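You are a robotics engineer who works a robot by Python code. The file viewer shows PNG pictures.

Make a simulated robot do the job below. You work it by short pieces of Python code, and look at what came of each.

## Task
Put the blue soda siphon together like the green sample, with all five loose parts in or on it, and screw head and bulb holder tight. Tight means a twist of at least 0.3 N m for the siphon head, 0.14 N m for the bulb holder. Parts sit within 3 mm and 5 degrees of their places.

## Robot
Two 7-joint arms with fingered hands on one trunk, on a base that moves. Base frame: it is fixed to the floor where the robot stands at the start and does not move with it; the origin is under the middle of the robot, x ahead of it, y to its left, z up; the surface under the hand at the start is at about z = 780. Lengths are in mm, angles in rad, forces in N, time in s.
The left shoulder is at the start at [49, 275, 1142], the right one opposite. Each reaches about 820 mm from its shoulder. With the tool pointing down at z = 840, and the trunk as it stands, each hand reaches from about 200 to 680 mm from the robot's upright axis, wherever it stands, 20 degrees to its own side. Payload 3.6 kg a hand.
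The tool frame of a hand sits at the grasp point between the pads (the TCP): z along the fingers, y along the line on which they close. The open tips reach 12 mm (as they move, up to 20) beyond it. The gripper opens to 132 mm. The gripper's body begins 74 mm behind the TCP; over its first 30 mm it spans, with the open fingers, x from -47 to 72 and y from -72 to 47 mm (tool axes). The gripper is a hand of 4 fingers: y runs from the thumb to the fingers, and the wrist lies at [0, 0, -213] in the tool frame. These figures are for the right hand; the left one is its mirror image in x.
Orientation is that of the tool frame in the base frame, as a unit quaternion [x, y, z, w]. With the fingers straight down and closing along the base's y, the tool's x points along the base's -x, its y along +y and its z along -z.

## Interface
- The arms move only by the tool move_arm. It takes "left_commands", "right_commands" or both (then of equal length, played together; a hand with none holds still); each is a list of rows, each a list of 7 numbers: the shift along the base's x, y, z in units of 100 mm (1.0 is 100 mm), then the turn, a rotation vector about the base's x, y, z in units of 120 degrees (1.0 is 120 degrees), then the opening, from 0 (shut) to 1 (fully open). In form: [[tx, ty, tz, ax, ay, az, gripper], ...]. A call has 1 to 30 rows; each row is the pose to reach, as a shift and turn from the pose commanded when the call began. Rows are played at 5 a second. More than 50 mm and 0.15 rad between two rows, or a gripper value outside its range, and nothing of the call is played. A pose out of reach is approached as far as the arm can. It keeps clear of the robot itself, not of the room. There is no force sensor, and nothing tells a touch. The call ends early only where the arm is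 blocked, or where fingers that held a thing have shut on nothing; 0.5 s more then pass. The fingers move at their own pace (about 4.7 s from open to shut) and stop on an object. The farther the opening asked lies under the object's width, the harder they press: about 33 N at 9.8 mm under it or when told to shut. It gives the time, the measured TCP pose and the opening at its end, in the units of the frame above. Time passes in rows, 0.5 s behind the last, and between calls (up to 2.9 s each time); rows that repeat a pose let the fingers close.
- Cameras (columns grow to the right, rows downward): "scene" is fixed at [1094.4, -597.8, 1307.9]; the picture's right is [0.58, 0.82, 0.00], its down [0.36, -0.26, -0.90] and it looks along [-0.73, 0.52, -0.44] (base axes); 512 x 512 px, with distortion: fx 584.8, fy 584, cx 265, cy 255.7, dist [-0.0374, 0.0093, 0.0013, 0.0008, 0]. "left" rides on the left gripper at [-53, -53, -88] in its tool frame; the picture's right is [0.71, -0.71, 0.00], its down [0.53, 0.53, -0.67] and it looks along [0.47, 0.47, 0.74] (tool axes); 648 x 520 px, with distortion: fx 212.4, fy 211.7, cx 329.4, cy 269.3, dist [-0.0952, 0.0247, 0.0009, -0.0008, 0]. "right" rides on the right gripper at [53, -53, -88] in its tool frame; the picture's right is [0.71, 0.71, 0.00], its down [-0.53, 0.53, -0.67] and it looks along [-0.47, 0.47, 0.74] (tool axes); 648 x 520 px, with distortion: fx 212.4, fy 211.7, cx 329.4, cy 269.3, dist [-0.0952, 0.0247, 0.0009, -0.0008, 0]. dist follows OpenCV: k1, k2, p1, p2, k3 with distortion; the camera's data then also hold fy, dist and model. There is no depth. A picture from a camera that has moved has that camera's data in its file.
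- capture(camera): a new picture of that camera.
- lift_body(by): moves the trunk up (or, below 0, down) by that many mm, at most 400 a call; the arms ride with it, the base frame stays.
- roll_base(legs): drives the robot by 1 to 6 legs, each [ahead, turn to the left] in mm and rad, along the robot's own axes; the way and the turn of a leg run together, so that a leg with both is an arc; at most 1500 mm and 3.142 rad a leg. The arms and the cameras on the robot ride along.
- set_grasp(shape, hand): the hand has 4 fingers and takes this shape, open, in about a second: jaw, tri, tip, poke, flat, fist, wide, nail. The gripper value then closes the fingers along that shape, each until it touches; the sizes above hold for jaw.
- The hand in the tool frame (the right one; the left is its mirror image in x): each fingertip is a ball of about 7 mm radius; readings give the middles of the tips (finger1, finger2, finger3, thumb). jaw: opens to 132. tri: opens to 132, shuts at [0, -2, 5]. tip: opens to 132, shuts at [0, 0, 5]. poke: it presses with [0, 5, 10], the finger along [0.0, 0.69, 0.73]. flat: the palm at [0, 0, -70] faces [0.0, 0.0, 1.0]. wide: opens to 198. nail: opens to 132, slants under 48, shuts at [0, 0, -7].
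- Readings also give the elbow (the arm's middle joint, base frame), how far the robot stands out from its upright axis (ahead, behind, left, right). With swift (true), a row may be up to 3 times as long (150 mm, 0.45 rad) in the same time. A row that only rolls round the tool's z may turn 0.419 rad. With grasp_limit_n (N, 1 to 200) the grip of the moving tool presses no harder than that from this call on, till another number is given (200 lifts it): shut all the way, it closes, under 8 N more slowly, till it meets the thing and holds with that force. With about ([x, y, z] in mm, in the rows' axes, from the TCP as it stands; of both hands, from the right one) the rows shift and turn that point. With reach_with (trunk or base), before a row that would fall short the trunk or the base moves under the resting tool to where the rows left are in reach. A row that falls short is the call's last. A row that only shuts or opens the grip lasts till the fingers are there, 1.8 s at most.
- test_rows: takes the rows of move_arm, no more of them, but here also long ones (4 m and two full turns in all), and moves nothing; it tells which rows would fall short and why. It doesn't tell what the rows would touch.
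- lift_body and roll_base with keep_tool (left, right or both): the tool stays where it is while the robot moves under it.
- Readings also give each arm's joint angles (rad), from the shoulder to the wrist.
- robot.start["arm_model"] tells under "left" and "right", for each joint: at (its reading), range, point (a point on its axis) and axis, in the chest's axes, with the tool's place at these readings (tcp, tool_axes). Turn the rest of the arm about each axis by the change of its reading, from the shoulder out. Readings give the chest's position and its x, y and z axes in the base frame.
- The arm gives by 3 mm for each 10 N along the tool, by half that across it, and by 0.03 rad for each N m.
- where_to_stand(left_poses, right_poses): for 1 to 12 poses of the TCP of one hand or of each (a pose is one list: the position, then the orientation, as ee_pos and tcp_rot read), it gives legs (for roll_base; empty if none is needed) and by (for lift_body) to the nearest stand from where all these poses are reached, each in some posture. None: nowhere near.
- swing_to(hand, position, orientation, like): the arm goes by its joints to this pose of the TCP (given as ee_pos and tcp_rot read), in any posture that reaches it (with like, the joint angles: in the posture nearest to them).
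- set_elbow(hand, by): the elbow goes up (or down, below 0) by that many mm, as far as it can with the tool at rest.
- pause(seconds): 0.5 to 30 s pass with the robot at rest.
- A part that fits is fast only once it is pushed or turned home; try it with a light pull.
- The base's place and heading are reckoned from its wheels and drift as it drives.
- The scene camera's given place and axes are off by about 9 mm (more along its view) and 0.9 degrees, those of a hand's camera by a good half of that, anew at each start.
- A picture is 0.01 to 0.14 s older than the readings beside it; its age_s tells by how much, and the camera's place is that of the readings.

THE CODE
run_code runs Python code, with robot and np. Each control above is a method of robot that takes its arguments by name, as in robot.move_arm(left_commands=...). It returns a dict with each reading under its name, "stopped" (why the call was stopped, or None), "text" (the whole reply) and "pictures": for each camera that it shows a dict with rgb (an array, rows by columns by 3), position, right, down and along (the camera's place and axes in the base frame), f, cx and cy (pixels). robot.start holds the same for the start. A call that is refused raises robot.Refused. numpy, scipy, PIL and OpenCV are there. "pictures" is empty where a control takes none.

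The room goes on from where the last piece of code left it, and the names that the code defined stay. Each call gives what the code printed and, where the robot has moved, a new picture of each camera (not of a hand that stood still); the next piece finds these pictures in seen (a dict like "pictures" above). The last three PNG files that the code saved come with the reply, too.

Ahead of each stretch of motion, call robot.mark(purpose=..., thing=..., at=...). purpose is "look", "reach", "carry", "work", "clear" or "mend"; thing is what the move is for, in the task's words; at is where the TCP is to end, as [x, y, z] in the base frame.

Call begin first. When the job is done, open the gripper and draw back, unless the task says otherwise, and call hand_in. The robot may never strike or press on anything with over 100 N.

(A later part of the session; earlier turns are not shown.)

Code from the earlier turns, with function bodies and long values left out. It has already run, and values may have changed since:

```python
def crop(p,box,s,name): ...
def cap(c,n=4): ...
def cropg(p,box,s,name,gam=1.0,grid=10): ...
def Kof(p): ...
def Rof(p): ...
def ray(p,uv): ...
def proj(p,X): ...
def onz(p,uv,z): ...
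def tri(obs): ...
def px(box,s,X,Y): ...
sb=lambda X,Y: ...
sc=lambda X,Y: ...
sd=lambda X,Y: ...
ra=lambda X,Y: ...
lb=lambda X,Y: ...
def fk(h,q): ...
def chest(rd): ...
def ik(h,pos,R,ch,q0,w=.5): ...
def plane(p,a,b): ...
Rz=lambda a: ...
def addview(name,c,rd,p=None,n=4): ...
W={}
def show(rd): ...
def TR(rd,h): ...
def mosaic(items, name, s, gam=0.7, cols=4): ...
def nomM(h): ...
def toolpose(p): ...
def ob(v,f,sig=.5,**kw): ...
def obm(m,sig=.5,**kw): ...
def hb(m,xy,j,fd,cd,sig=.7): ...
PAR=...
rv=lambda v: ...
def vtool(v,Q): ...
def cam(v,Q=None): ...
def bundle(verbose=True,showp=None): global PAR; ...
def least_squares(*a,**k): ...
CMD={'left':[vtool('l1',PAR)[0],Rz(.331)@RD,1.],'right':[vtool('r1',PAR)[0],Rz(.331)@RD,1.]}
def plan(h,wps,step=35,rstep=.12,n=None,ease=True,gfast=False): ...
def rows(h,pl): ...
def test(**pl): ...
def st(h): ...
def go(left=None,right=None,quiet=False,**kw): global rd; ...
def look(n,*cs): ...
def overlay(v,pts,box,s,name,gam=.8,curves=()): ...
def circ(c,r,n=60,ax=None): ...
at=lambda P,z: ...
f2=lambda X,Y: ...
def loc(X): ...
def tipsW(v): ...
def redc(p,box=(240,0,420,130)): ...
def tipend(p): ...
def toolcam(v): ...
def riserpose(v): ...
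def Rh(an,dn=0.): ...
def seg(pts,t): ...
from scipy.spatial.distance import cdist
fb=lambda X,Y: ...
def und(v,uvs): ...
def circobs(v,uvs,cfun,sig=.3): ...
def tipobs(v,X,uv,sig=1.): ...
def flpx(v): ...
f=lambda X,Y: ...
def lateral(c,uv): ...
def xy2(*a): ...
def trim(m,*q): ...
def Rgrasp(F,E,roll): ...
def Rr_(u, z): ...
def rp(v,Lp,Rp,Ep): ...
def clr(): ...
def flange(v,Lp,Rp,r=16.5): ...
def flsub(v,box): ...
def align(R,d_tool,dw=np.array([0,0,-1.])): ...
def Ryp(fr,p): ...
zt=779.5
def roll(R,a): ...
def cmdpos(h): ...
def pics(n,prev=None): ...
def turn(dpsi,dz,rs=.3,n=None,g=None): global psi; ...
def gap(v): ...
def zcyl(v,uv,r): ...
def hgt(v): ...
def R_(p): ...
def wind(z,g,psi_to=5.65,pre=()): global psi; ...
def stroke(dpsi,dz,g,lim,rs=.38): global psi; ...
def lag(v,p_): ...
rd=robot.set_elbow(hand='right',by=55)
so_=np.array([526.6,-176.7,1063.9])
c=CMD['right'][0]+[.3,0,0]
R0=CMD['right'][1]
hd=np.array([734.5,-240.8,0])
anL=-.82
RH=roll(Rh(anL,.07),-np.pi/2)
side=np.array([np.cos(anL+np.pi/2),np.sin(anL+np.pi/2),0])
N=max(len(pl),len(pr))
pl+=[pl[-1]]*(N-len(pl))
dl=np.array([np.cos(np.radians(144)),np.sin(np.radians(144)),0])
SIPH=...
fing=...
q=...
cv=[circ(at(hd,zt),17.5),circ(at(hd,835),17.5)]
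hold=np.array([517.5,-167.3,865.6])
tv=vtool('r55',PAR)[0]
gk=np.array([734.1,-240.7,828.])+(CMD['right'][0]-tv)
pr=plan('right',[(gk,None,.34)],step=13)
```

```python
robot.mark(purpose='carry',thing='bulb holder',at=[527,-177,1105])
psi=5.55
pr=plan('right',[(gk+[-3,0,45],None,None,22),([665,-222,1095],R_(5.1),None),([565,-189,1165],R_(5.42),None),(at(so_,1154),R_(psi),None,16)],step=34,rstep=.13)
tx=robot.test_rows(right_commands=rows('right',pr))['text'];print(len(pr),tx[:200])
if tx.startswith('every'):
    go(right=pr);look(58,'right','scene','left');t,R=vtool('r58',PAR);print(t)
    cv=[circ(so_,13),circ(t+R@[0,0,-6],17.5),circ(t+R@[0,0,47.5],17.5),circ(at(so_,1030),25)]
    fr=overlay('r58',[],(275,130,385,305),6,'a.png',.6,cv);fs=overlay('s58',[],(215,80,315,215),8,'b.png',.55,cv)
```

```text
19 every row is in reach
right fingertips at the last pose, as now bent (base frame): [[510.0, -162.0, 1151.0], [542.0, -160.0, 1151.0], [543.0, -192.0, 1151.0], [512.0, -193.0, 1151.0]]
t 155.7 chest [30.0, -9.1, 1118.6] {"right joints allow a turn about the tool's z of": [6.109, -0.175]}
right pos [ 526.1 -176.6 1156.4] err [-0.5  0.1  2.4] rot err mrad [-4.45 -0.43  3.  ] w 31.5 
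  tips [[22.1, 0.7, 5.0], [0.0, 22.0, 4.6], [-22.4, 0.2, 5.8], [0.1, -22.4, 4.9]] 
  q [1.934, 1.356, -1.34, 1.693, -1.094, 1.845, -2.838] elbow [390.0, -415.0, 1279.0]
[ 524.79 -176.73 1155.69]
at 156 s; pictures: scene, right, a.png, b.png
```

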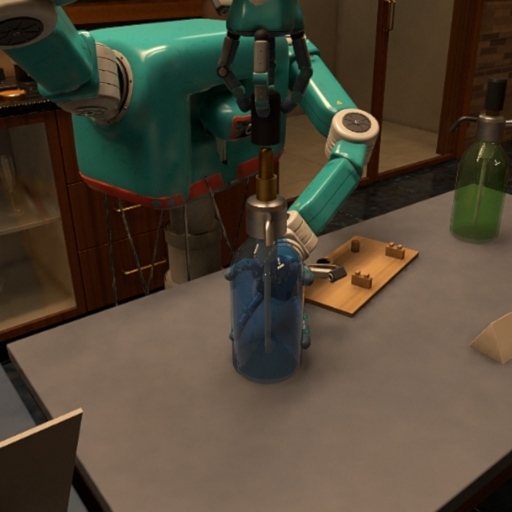

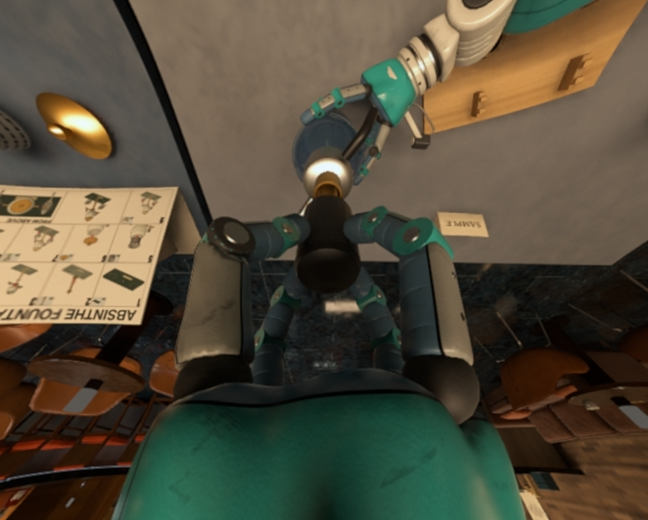

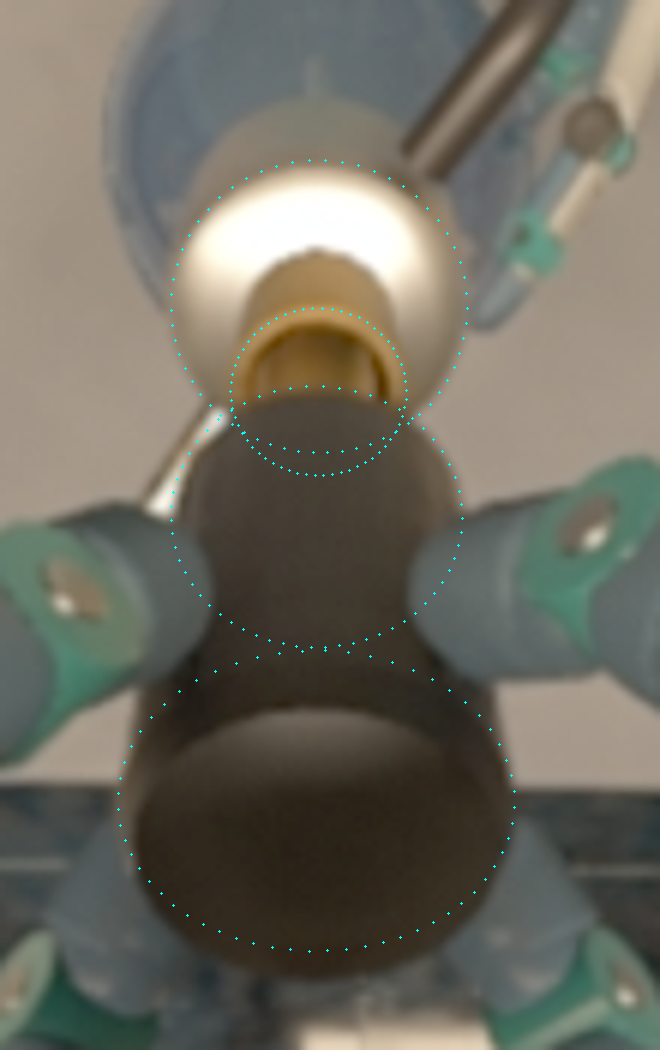

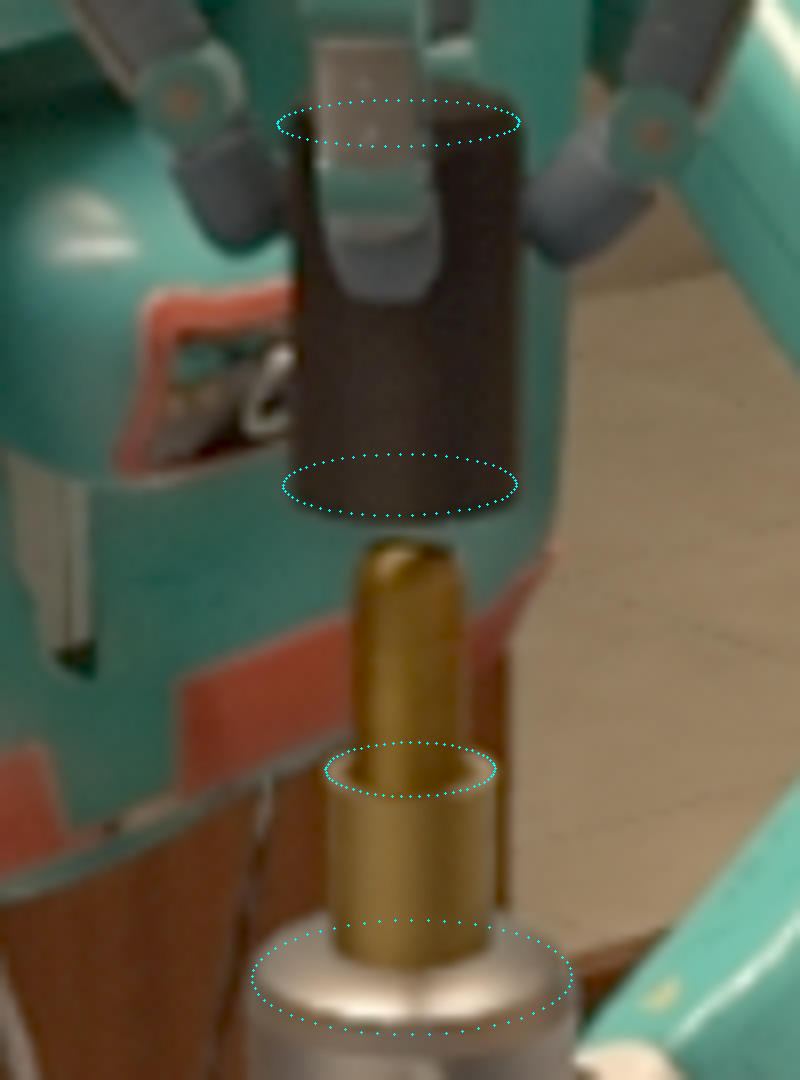

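```python
c=CMD['right'][0]+[.3,.1,0]
go(right=plan('right',[(at(c,1118),None,None,12),(at(c,1101.5),None,None,5)]));look(59,'right','scene','left');print(vtool('r59',PAR)[0])
def pics2(*ns):
    mosaic([(W['s%d'%k],228,115,80,135) for k in ns],'a.png',7,.55,cols=len(ns));mosaic([(W['r%d'%k],265,150,125,165) for k in ns],'b.png',4,.55,cols=len(ns))
def hbot(v):
    a=W[v]['rgb'][165:200,263:272].astype(float);g=np.diff((a[...,0]-a[...,2]*.6).mean(1));i=np.argmax(g[:30]);w=g[i-2:i+3].clip(0);y=165.5+(w*np.arange(i-2,i+3)).sum()/w.sum()
    o,d=ray(cam(v),(267,y));p=(o-so_)[:2];A=d[:2]@d[:2];b=p@d[:2];s_=(-b-np.sqrt(b*b-A*(p@p-17.3**2)))/A;return round(o[2]+d[2]*s_,2)
pics2(58,59);print(hbot('s59'))
```

```text
t 157.8 chest [30.0, -9.1, 1118.6] {"right joints allow a turn about the tool's z of": [5.934, -0.175]}
right pos [ 527.8 -177.5 1103.5] err [ 0.9 -0.9  2. ] rot err mrad [-4.45 -0.43  3.  ] w 31.5 
  tips [[22.1, 0.7, 5.0], [0.0, 22.0, 4.6], [-22.4, 0.2, 5.8], [0.1, -22.4, 4.9]] 
  q [1.831, 1.388, -1.353, 1.805, -1.148, 1.733, -2.813] elbow [392.4, -425.1, 1260.6]
[ 526.69 -177.46 1103.89]
1054.91
at 158 s; pictures: scene, right, a.png, b.png
```

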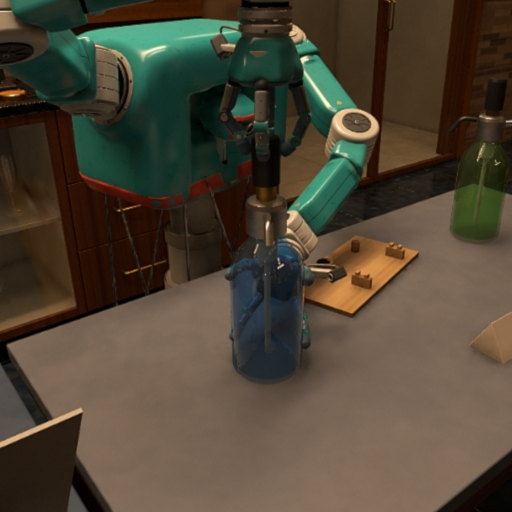

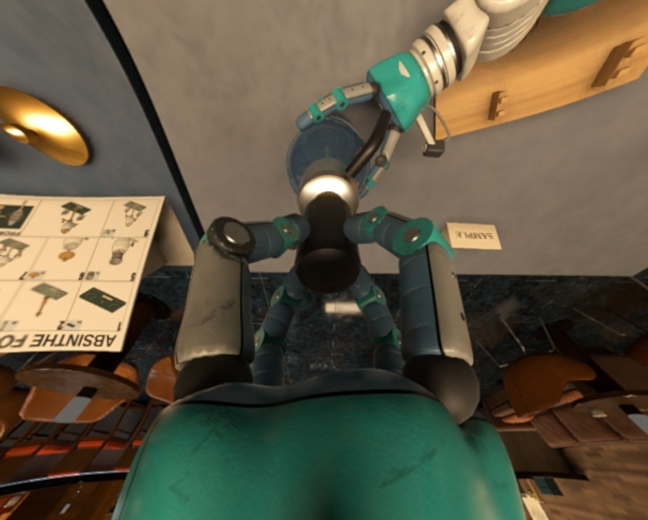

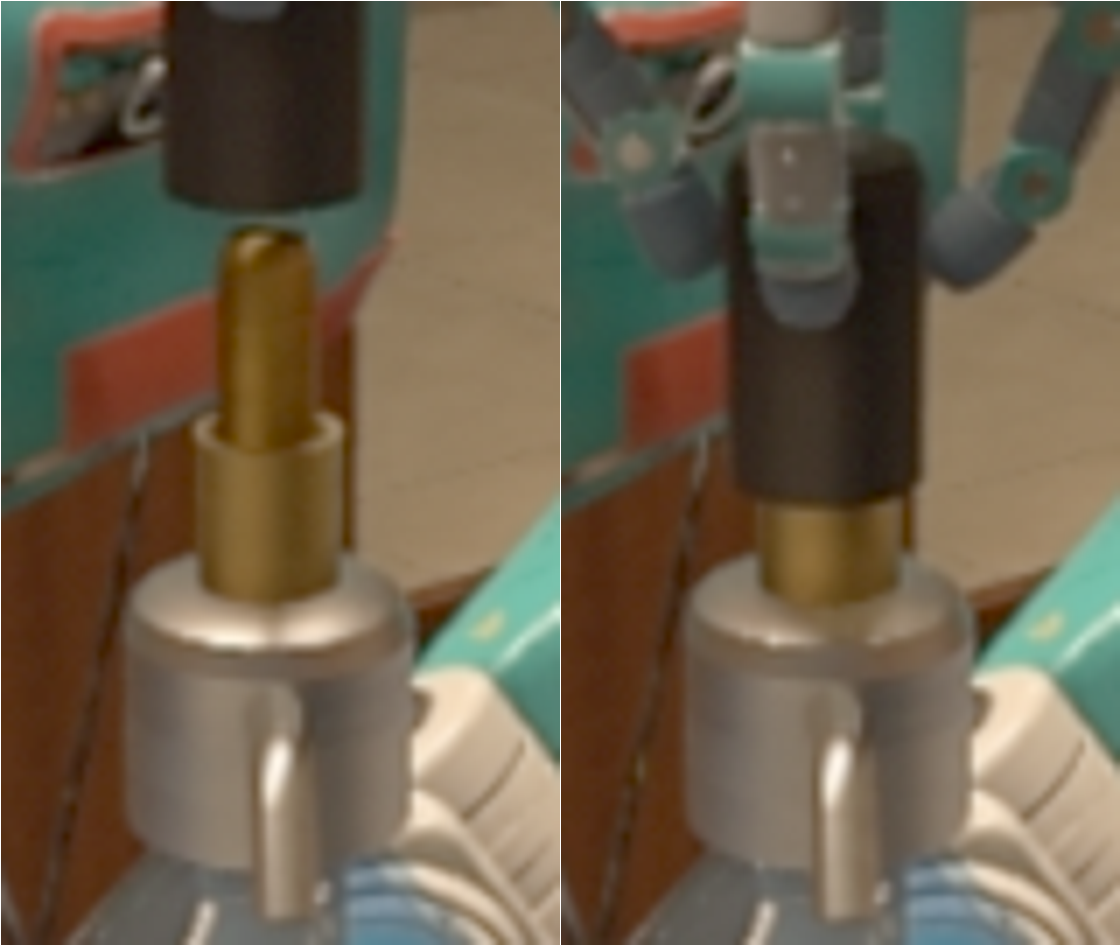

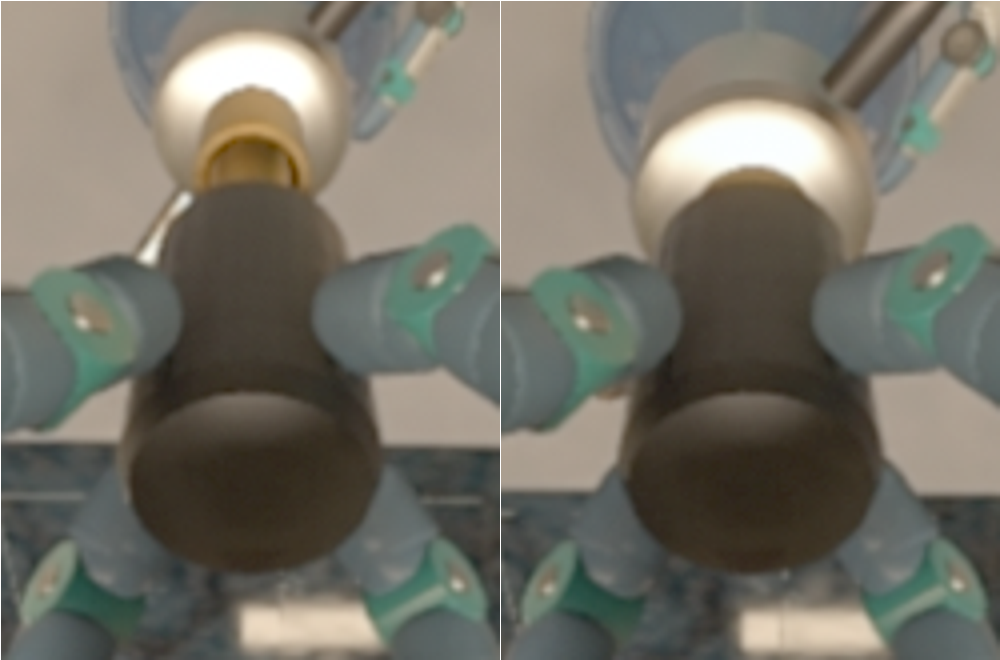

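```python
print(CMD, psi); st('right'); st('left')
```

```text
{'left': [array([ 517.5, -167.3,  865.6]), array([[-0.48, -0.55,  0.68],
       [-0.52, -0.45, -0.73],
       [ 0.71, -0.71, -0.07]]), 0.62], 'right': [array([ 526.9, -176.6, 1101.5]), array([[-0.74,  0.67,  0.  ],
       [ 0.67,  0.74,  0.  ],
       [ 0.  ,  0.  , -1.  ]]), 0.2]} 5.55
right pos [ 527.8 -177.5 1103.5] err [ 0.9 -0.9  2. ] rot err mrad [-4.45 -0.43  3.  ] w 31.5 
  tips [[22.1, 0.7, 5.0], [0.0, 22.0, 4.6], [-22.4, 0.2, 5.8], [0.1, -22.4, 4.9]] 
  q [1.831, 1.388, -1.353, 1.805, -1.148, 1.733, -2.813] elbow [392.4, -425.1, 1260.6]
left pos [ 516.2 -166.2  866.3] err [-1.3  1.1  0.7] rot err mrad [0.66 5.63 0.31] w 128.9 
  tips [[-73.0, 0.0, 4.5], [-0.1, 70.8, 4.8], [72.9, 0.0, 4.7], [0.0, -75.8, 2.8]] 
  q [1.232, -0.131, -1.595, 1.094, -0.904, -0.469, -0.157] elbow [254.5, 231.0, 989.2]
at 158 s; pictures: none, as the robot has not moved
```

```python
cH=np.array([526.9,-176.6,0])
robot.mark(purpose='work',thing='bulb holder',at=[526.9,-176.6,1096.5])
c,R,g=CMD['right'];n=15
pr=[(c+[0,0,-min(2.5,1.25*k)-2.7*k/n],R_(psi-5.6*k/n),g) for k in range(1,n+1)]
go(right=pr,grasp_limit_n=6);psi-=5.6
look(60,'right','scene');print(hbot('s59'),hbot('s60'),lag('r60',psi));pics2(59,60)
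```

```text
t 161.3 chest [29.8, -9.3, 1118.3] {"right joints allow a turn about the tool's z of": [0.349, -5.76]}
right pos [ 524.6 -176.3 1098.7] err [-2.3  0.3  2.4] rot err mrad [-2.05 -1.95 -7.98] w 32.3 
  tips [[21.1, -0.2, 6.1], [0.2, 21.6, 4.9], [-22.4, 0.2, 5.8], [0.1, -22.4, 4.9]] 
  q [2.299, 1.363, -1.997, 1.813, -0.991, 1.48, 2.67] elbow [358.5, -414.8, 1325.3]
1054.91 1051.91 [-7.98 -4.47 -6.43]
at 161 s; pictures: scene, right, a.png, b.png
```

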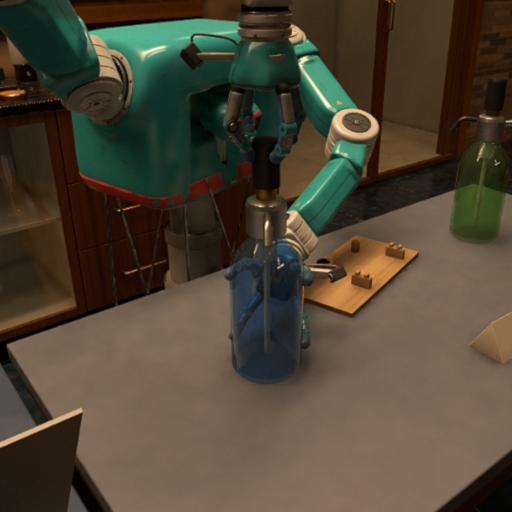

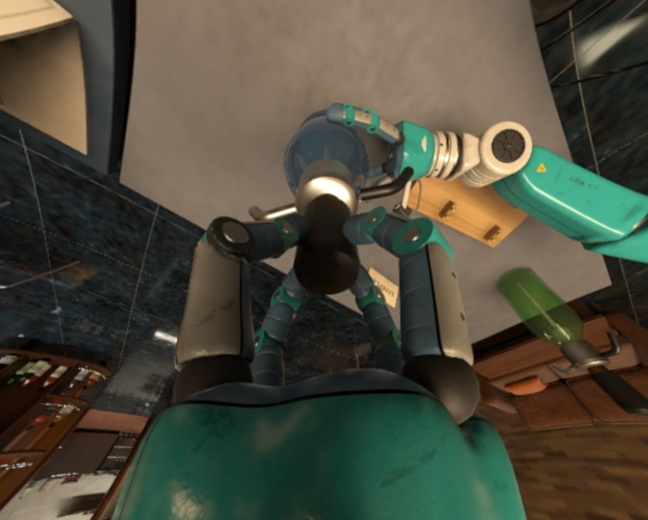

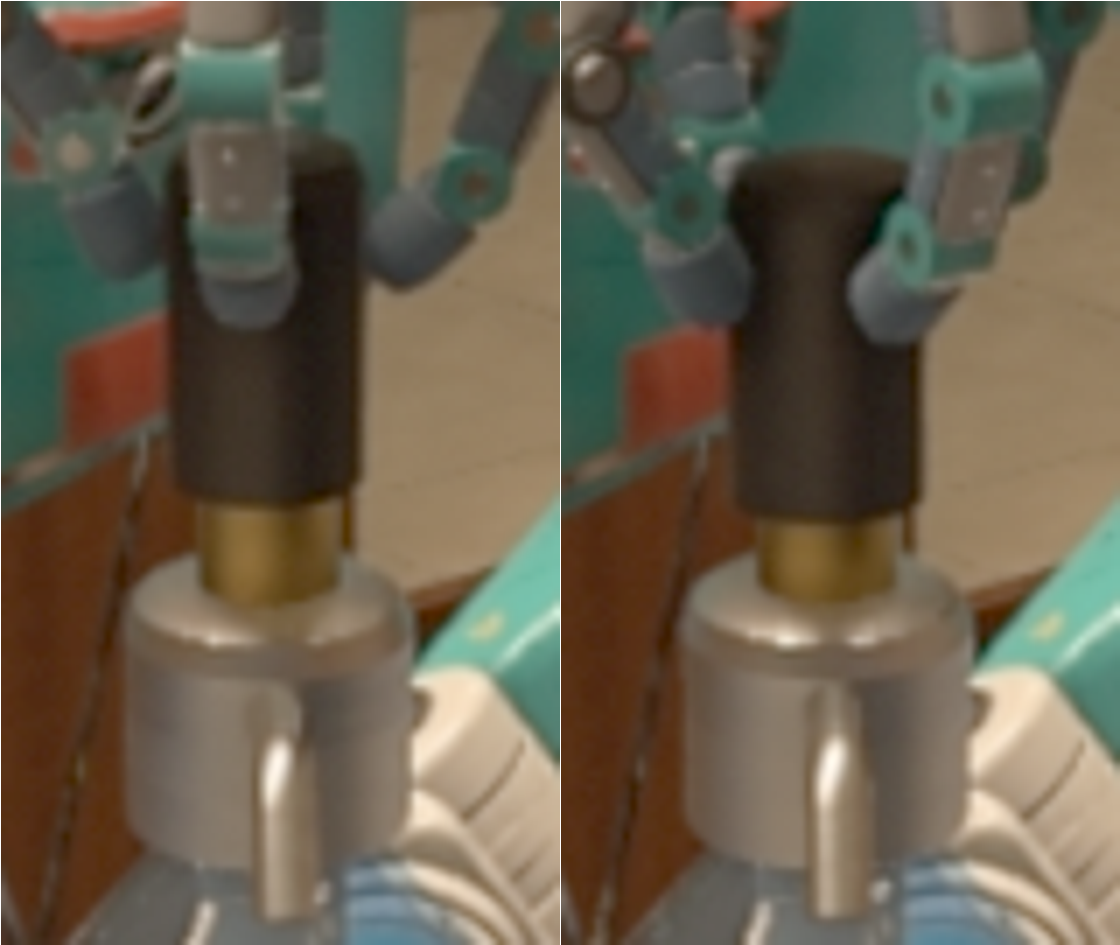

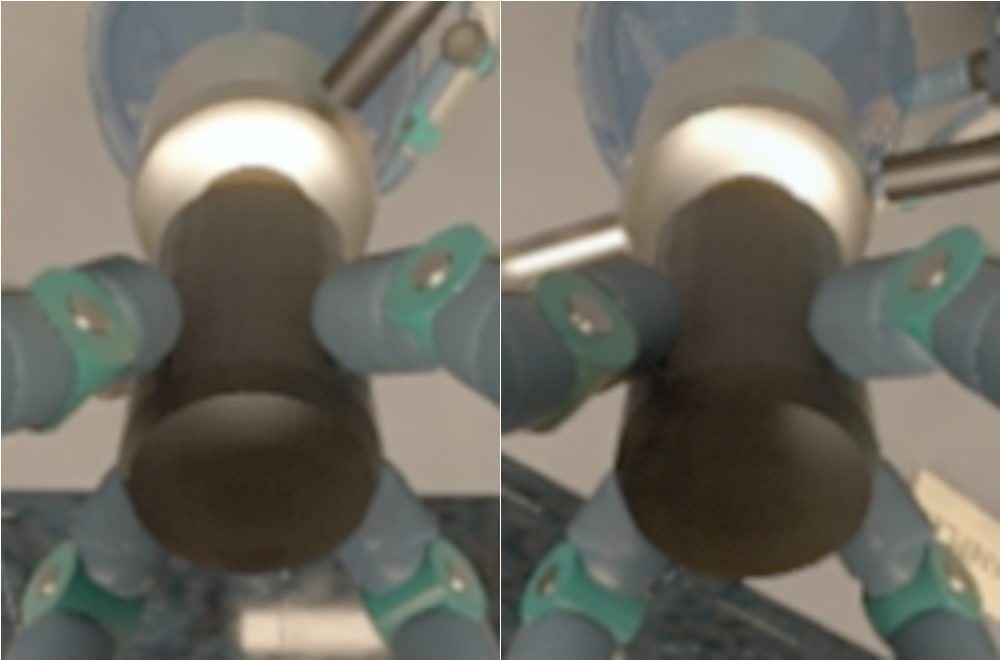

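```python
robot.mark(purpose='work',thing='bulb holder',at=[526.9,-176.6,1094.0])
c,R0,g=CMD['right']
wind(1096.3,0.34,psi_to=5.55,pre=[(c,R0,0.34)])
look(61,'right','scene');print(hbot('s61'),lag('r61',psi));st('right')
pics2(60,61)
mosaic([(W['s61'],455,65,57,90),(W['s61'],228,125,76,120)],'c.png',8,.55,cols=2)
```

```text
1051.72 [1.13 4.14 0.76]
right pos [ 527.6 -175.5 1097.9] err [0.7 1.1 1.6] rot err mrad [0.72 1.87 1.13] w 44.0 
  tips [[28.7, 0.1, 4.4], [-0.9, 29.1, 4.6], [-28.5, 0.0, 4.9], [-0.2, -28.4, 5.5]] 
  q [1.834, 1.389, -1.372, 1.813, -1.15, 1.712, -2.813] elbow [388.5, -426.0, 1260.6]
Traceback (most recent call last):
  File "code89", line 6, in <module>
    mosaic([(W['s61'],455,65,57,90),(W['s61'],228,125,76,120)],'c.png',8,.55,cols=2)
    ~~~~~~^^^^^^^^^^^^^^^^^^^^^^^^^^^^^^^^^^^^^^^^^^^^^^^^^^^^^^^^^^^^^^^^^^^^^^^^^^
  File "code10", line 10, in mosaic
    Image.fromarray(np.vstack([np.hstack(tiles[i:i+cols]) for i in range(0,len(tiles),cols)])).save(name)
                               ~~~~~~~~~^^^^^^^^^^^^^^^^^
ValueError: all the input array dimensions except for the concatenation axis must match exactly, but along dimension 0, the array at index 0 has size 720 and the array at index 1 has size 960
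at 166 s; pictures: scene, right, a.png, b.png
```

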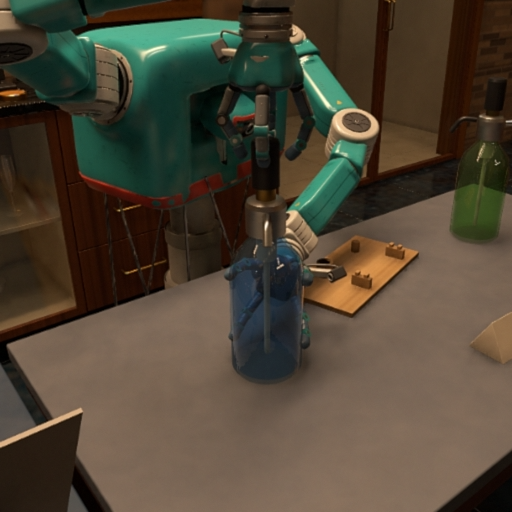

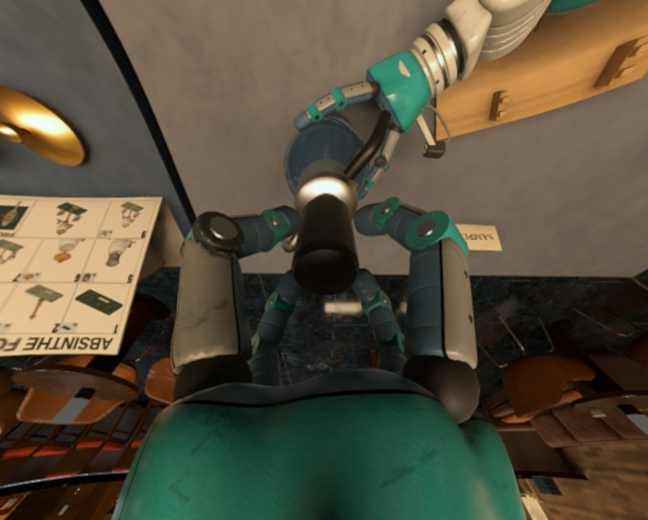

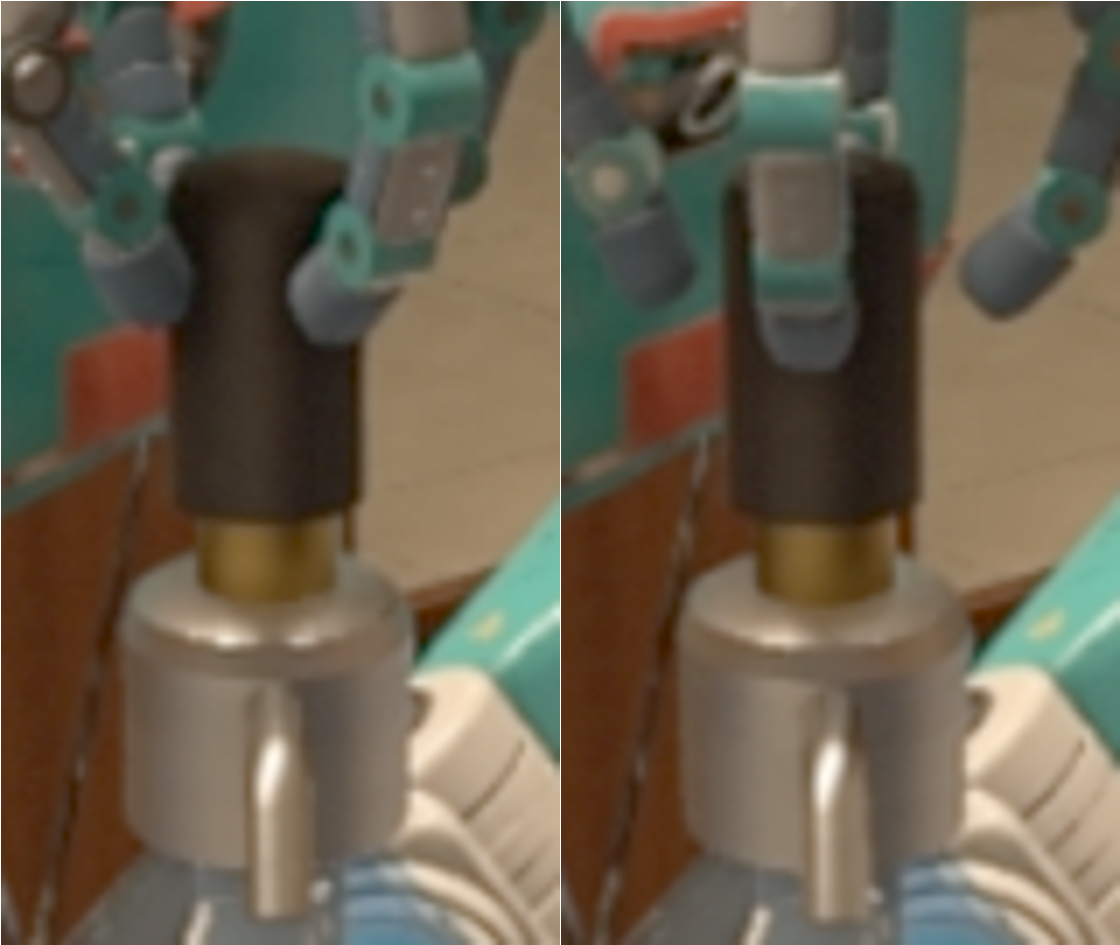

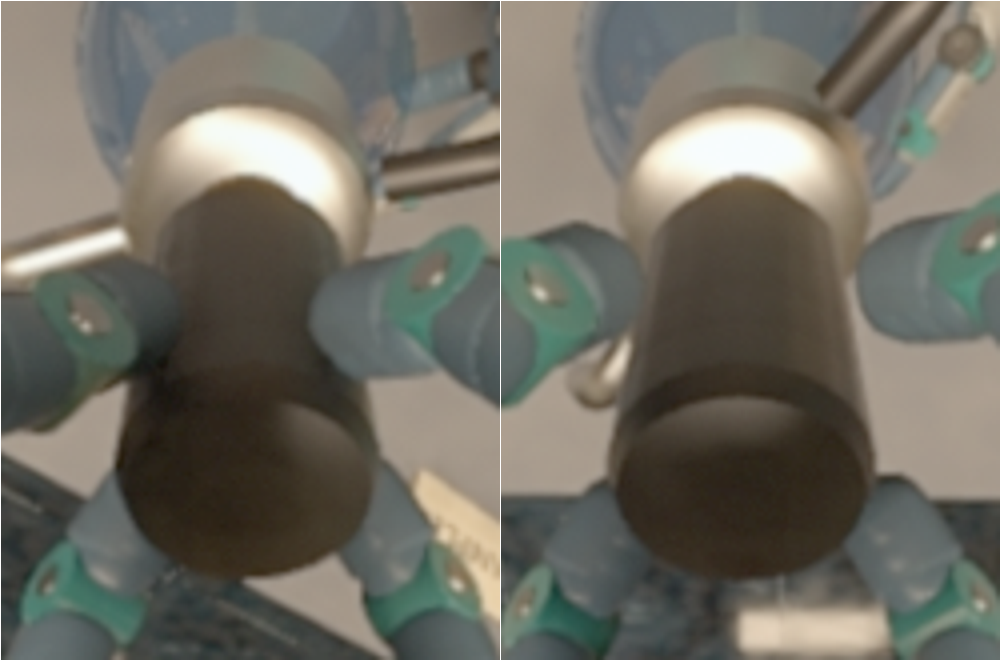

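```python
robot.mark(purpose='work',thing='bulb holder',at=[526.9,-176.6,1093.3])
stroke(-5.6,-3.0,0.2,8)
look(62,'right','scene');print(hbot('s62'),lag('r62',psi))
pics2(61,62)
mosaic([(W['s62'],436,50,76,120),(W['s62'],228,125,76,120)],'c.png',8,.55,cols=2)
```

```text
t 170.1 chest [29.8, -9.2, 1118.5] {"right joints allow a turn about the tool's z of": [0.349, -5.76]}
right pos [ 526.5 -177.8 1095.4] err [-0.4 -1.2  2.1] rot err mrad [-6.    0.15 -1.99] w 31.2 
  tips [[20.3, -1.0, 5.4], [0.1, 22.1, 4.3], [-22.2, -0.1, 4.7], [0.2, -21.7, 5.8]] 
  q [2.276, 1.365, -1.976, 1.817, -1.002, 1.485, 2.672] elbow [362.2, -411.3, 1323.4]
1049.54 [-1.99 -1.49 -0.89]
at 170 s; pictures: scene, right, a.png, b.png, c.png
```

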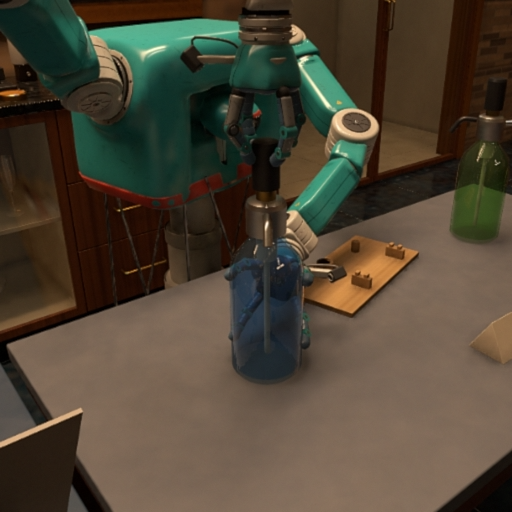

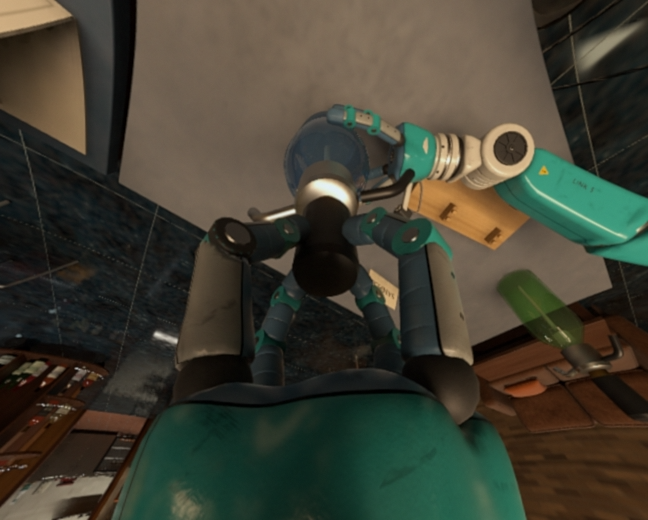

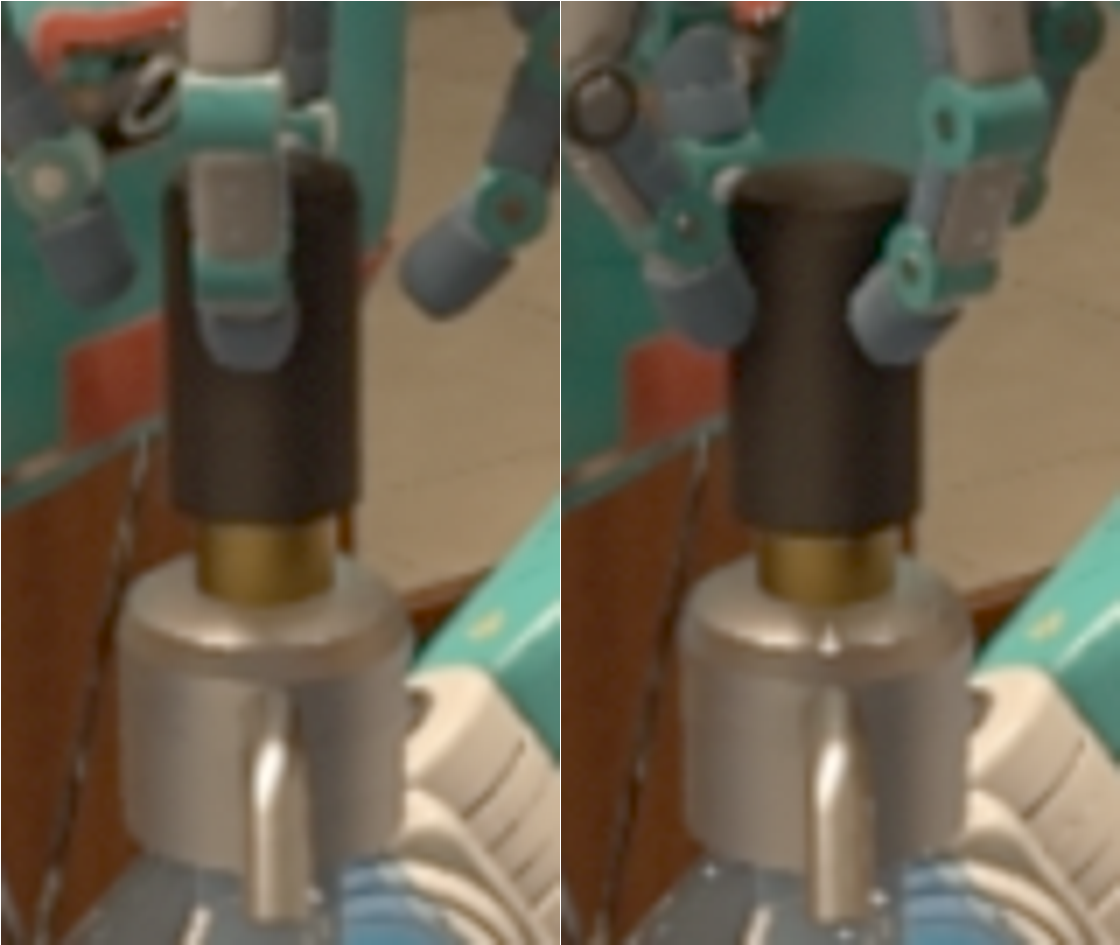

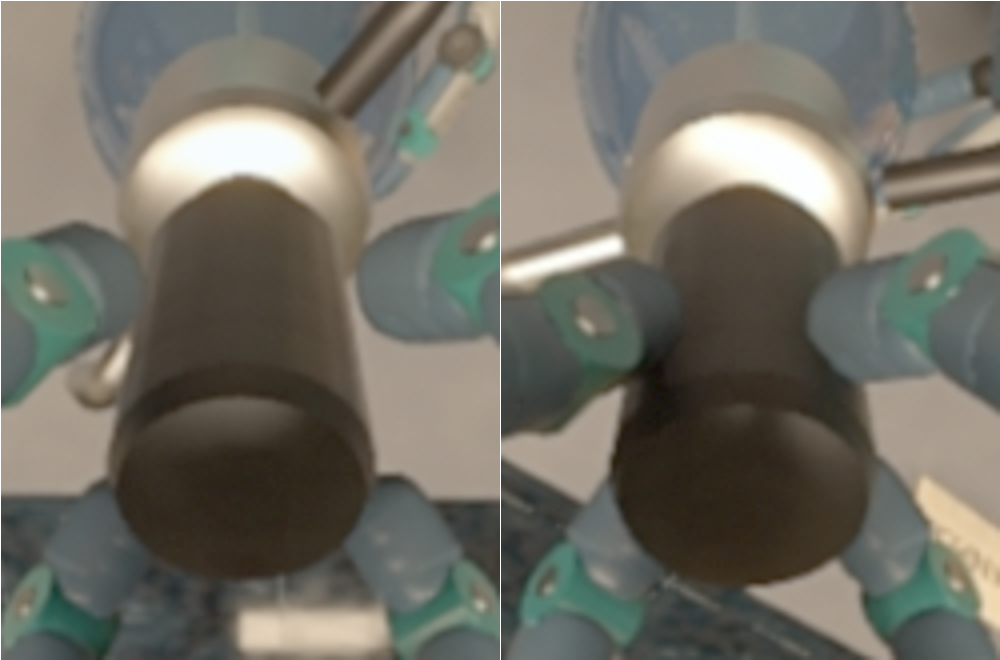

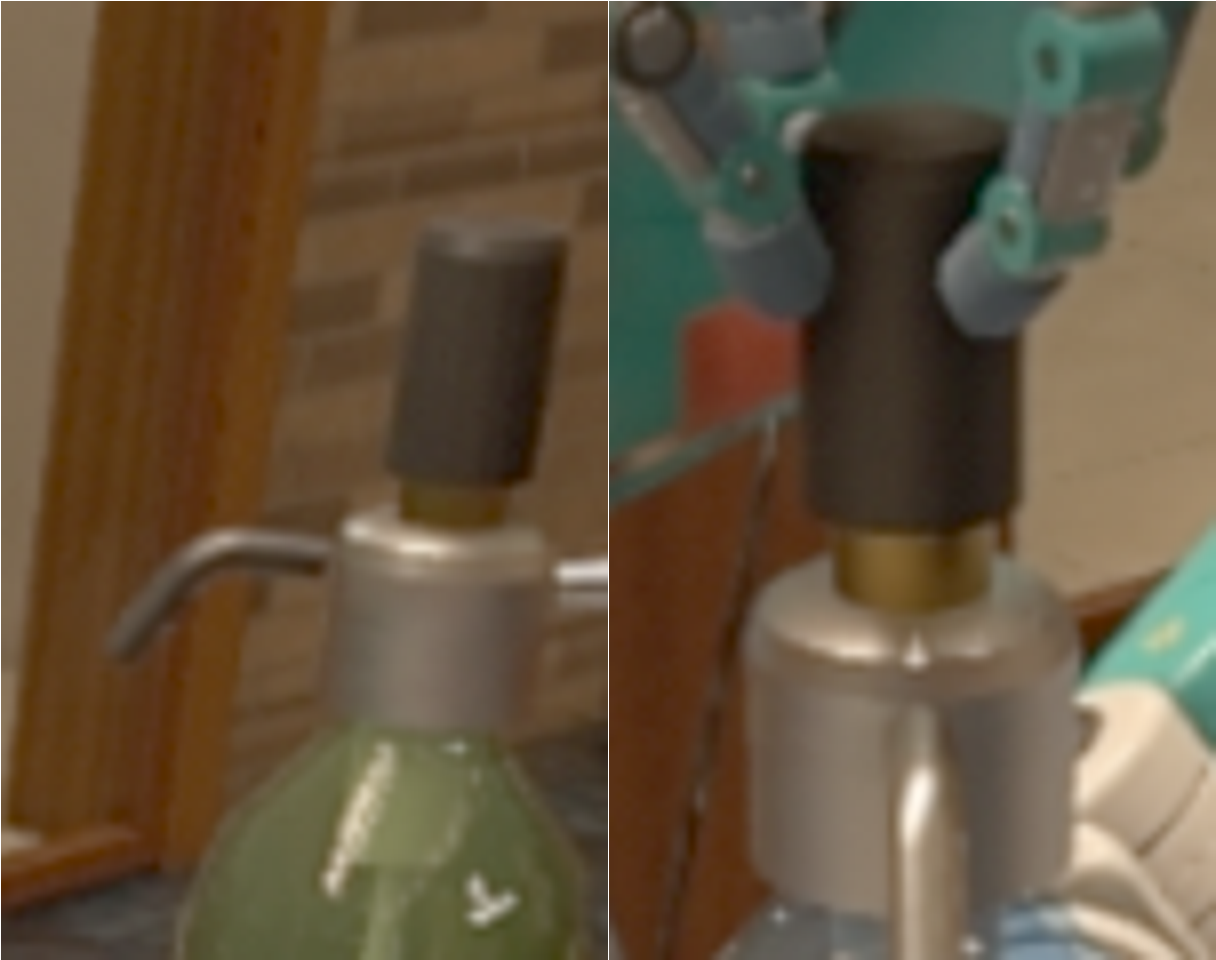

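```python
robot.mark(purpose='work',thing='bulb holder',at=[526.9,-176.6,1092.2])
c,R0,g=CMD['right']
wind(1093.3,0.34,psi_to=5.55,pre=[(c,R0,0.34)])
look(63,'right','scene');print(hbot('s63'),lag('r63',psi))
stroke(-2.66,-1.1,0.2,11)
look(64,'right','scene');print(hbot('s64'),lag('r64',psi))
pics2(63,64)
```

```text
1049.42 [3.   3.81 2.5 ]
t 177.3 chest [30.2, -9.3, 1117.9] {"right joints allow a turn about the tool's z of": [3.316, -2.793]}
right pos [ 527.3 -177.1 1094.2] err [ 0.4 -0.5  2. ] rot err mrad [ 0.25  1.98 -1.09] w 31.0 
  tips [[21.3, -0.7, 3.6], [-0.1, 20.3, 5.5], [-22.3, -0.3, 4.2], [0.8, -20.9, 5.4]] 
  q [2.019, 1.401, -1.632, 1.824, -1.094, 1.606, -0.195] elbow [381.6, -425.2, 1283.9]
1049.13 [-1.09 -1.07 -2.16]
at 177 s; pictures: scene, right, a.png, b.png
```

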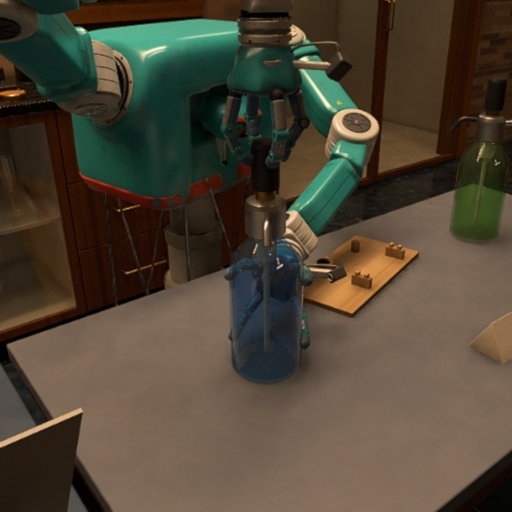

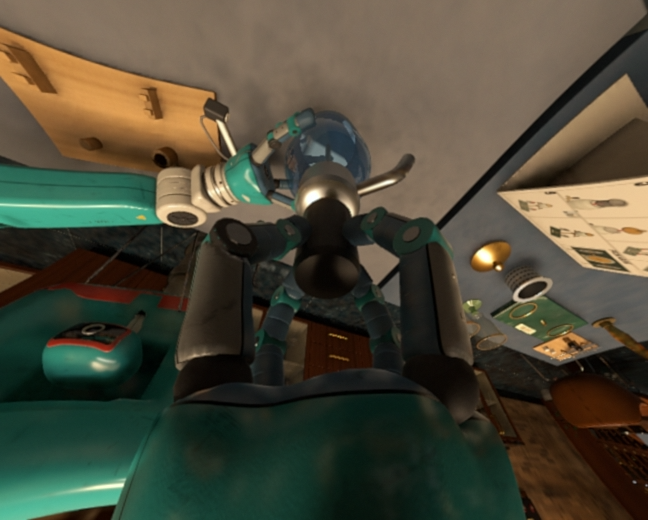

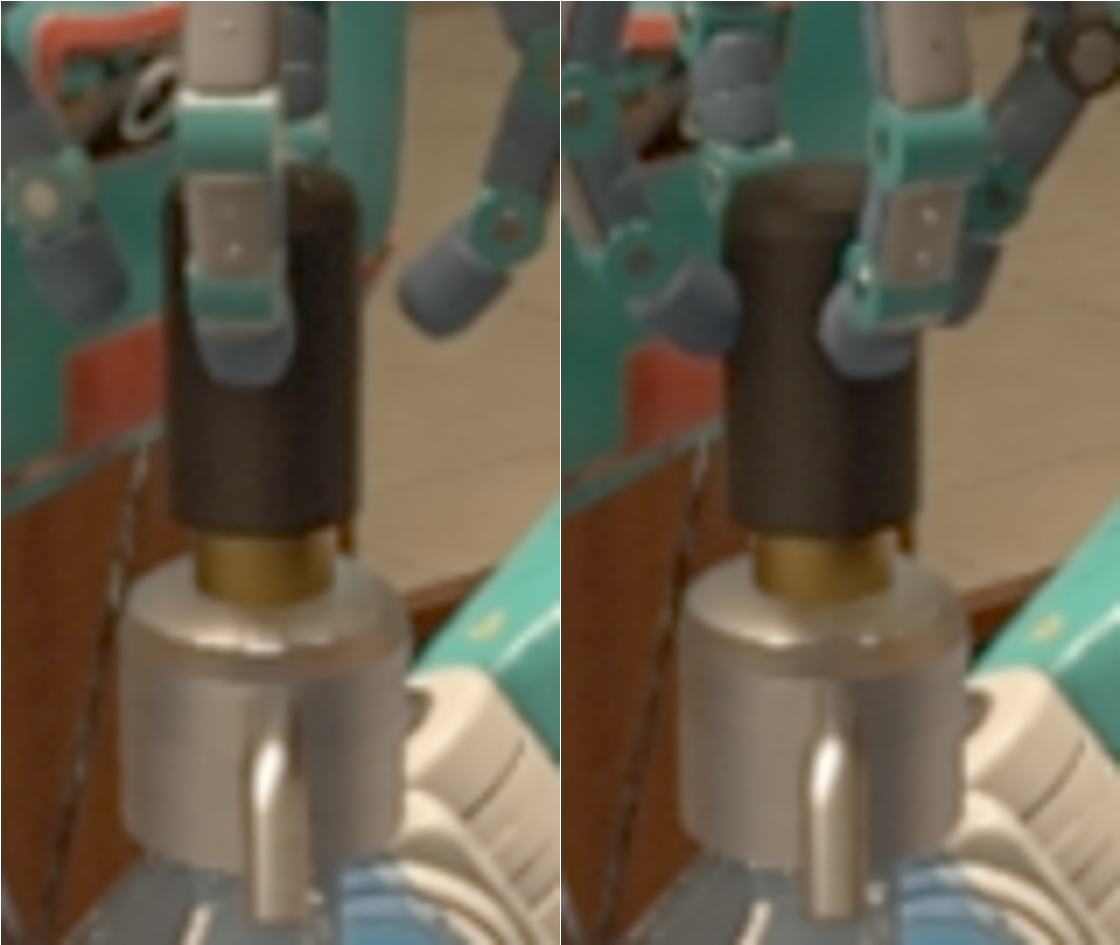

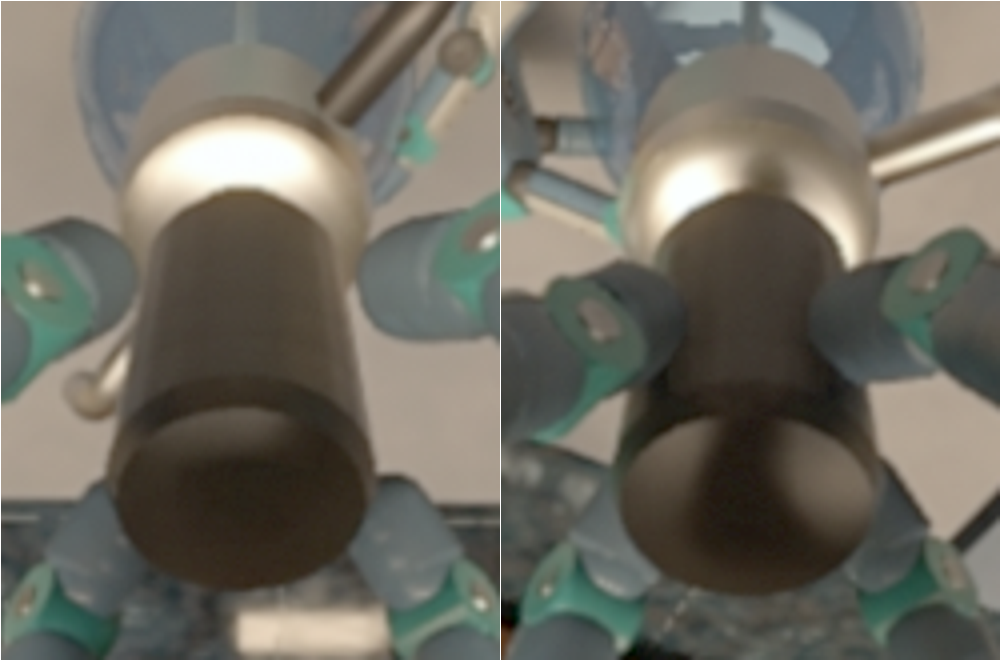

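```python
def gap(v):
    a=(W[v]['rgb'][180:208,261:270].astype(float)/255)**2.2
    p=a.mean(1)
    return p
import matplotlib
```

```text
Traceback (most recent call last):
  File "code92", line 5, in <module>
    import matplotlib
ModuleNotFoundError: No module named 'matplotlib'
at 177 s; pictures: none, as the robot has not moved
```

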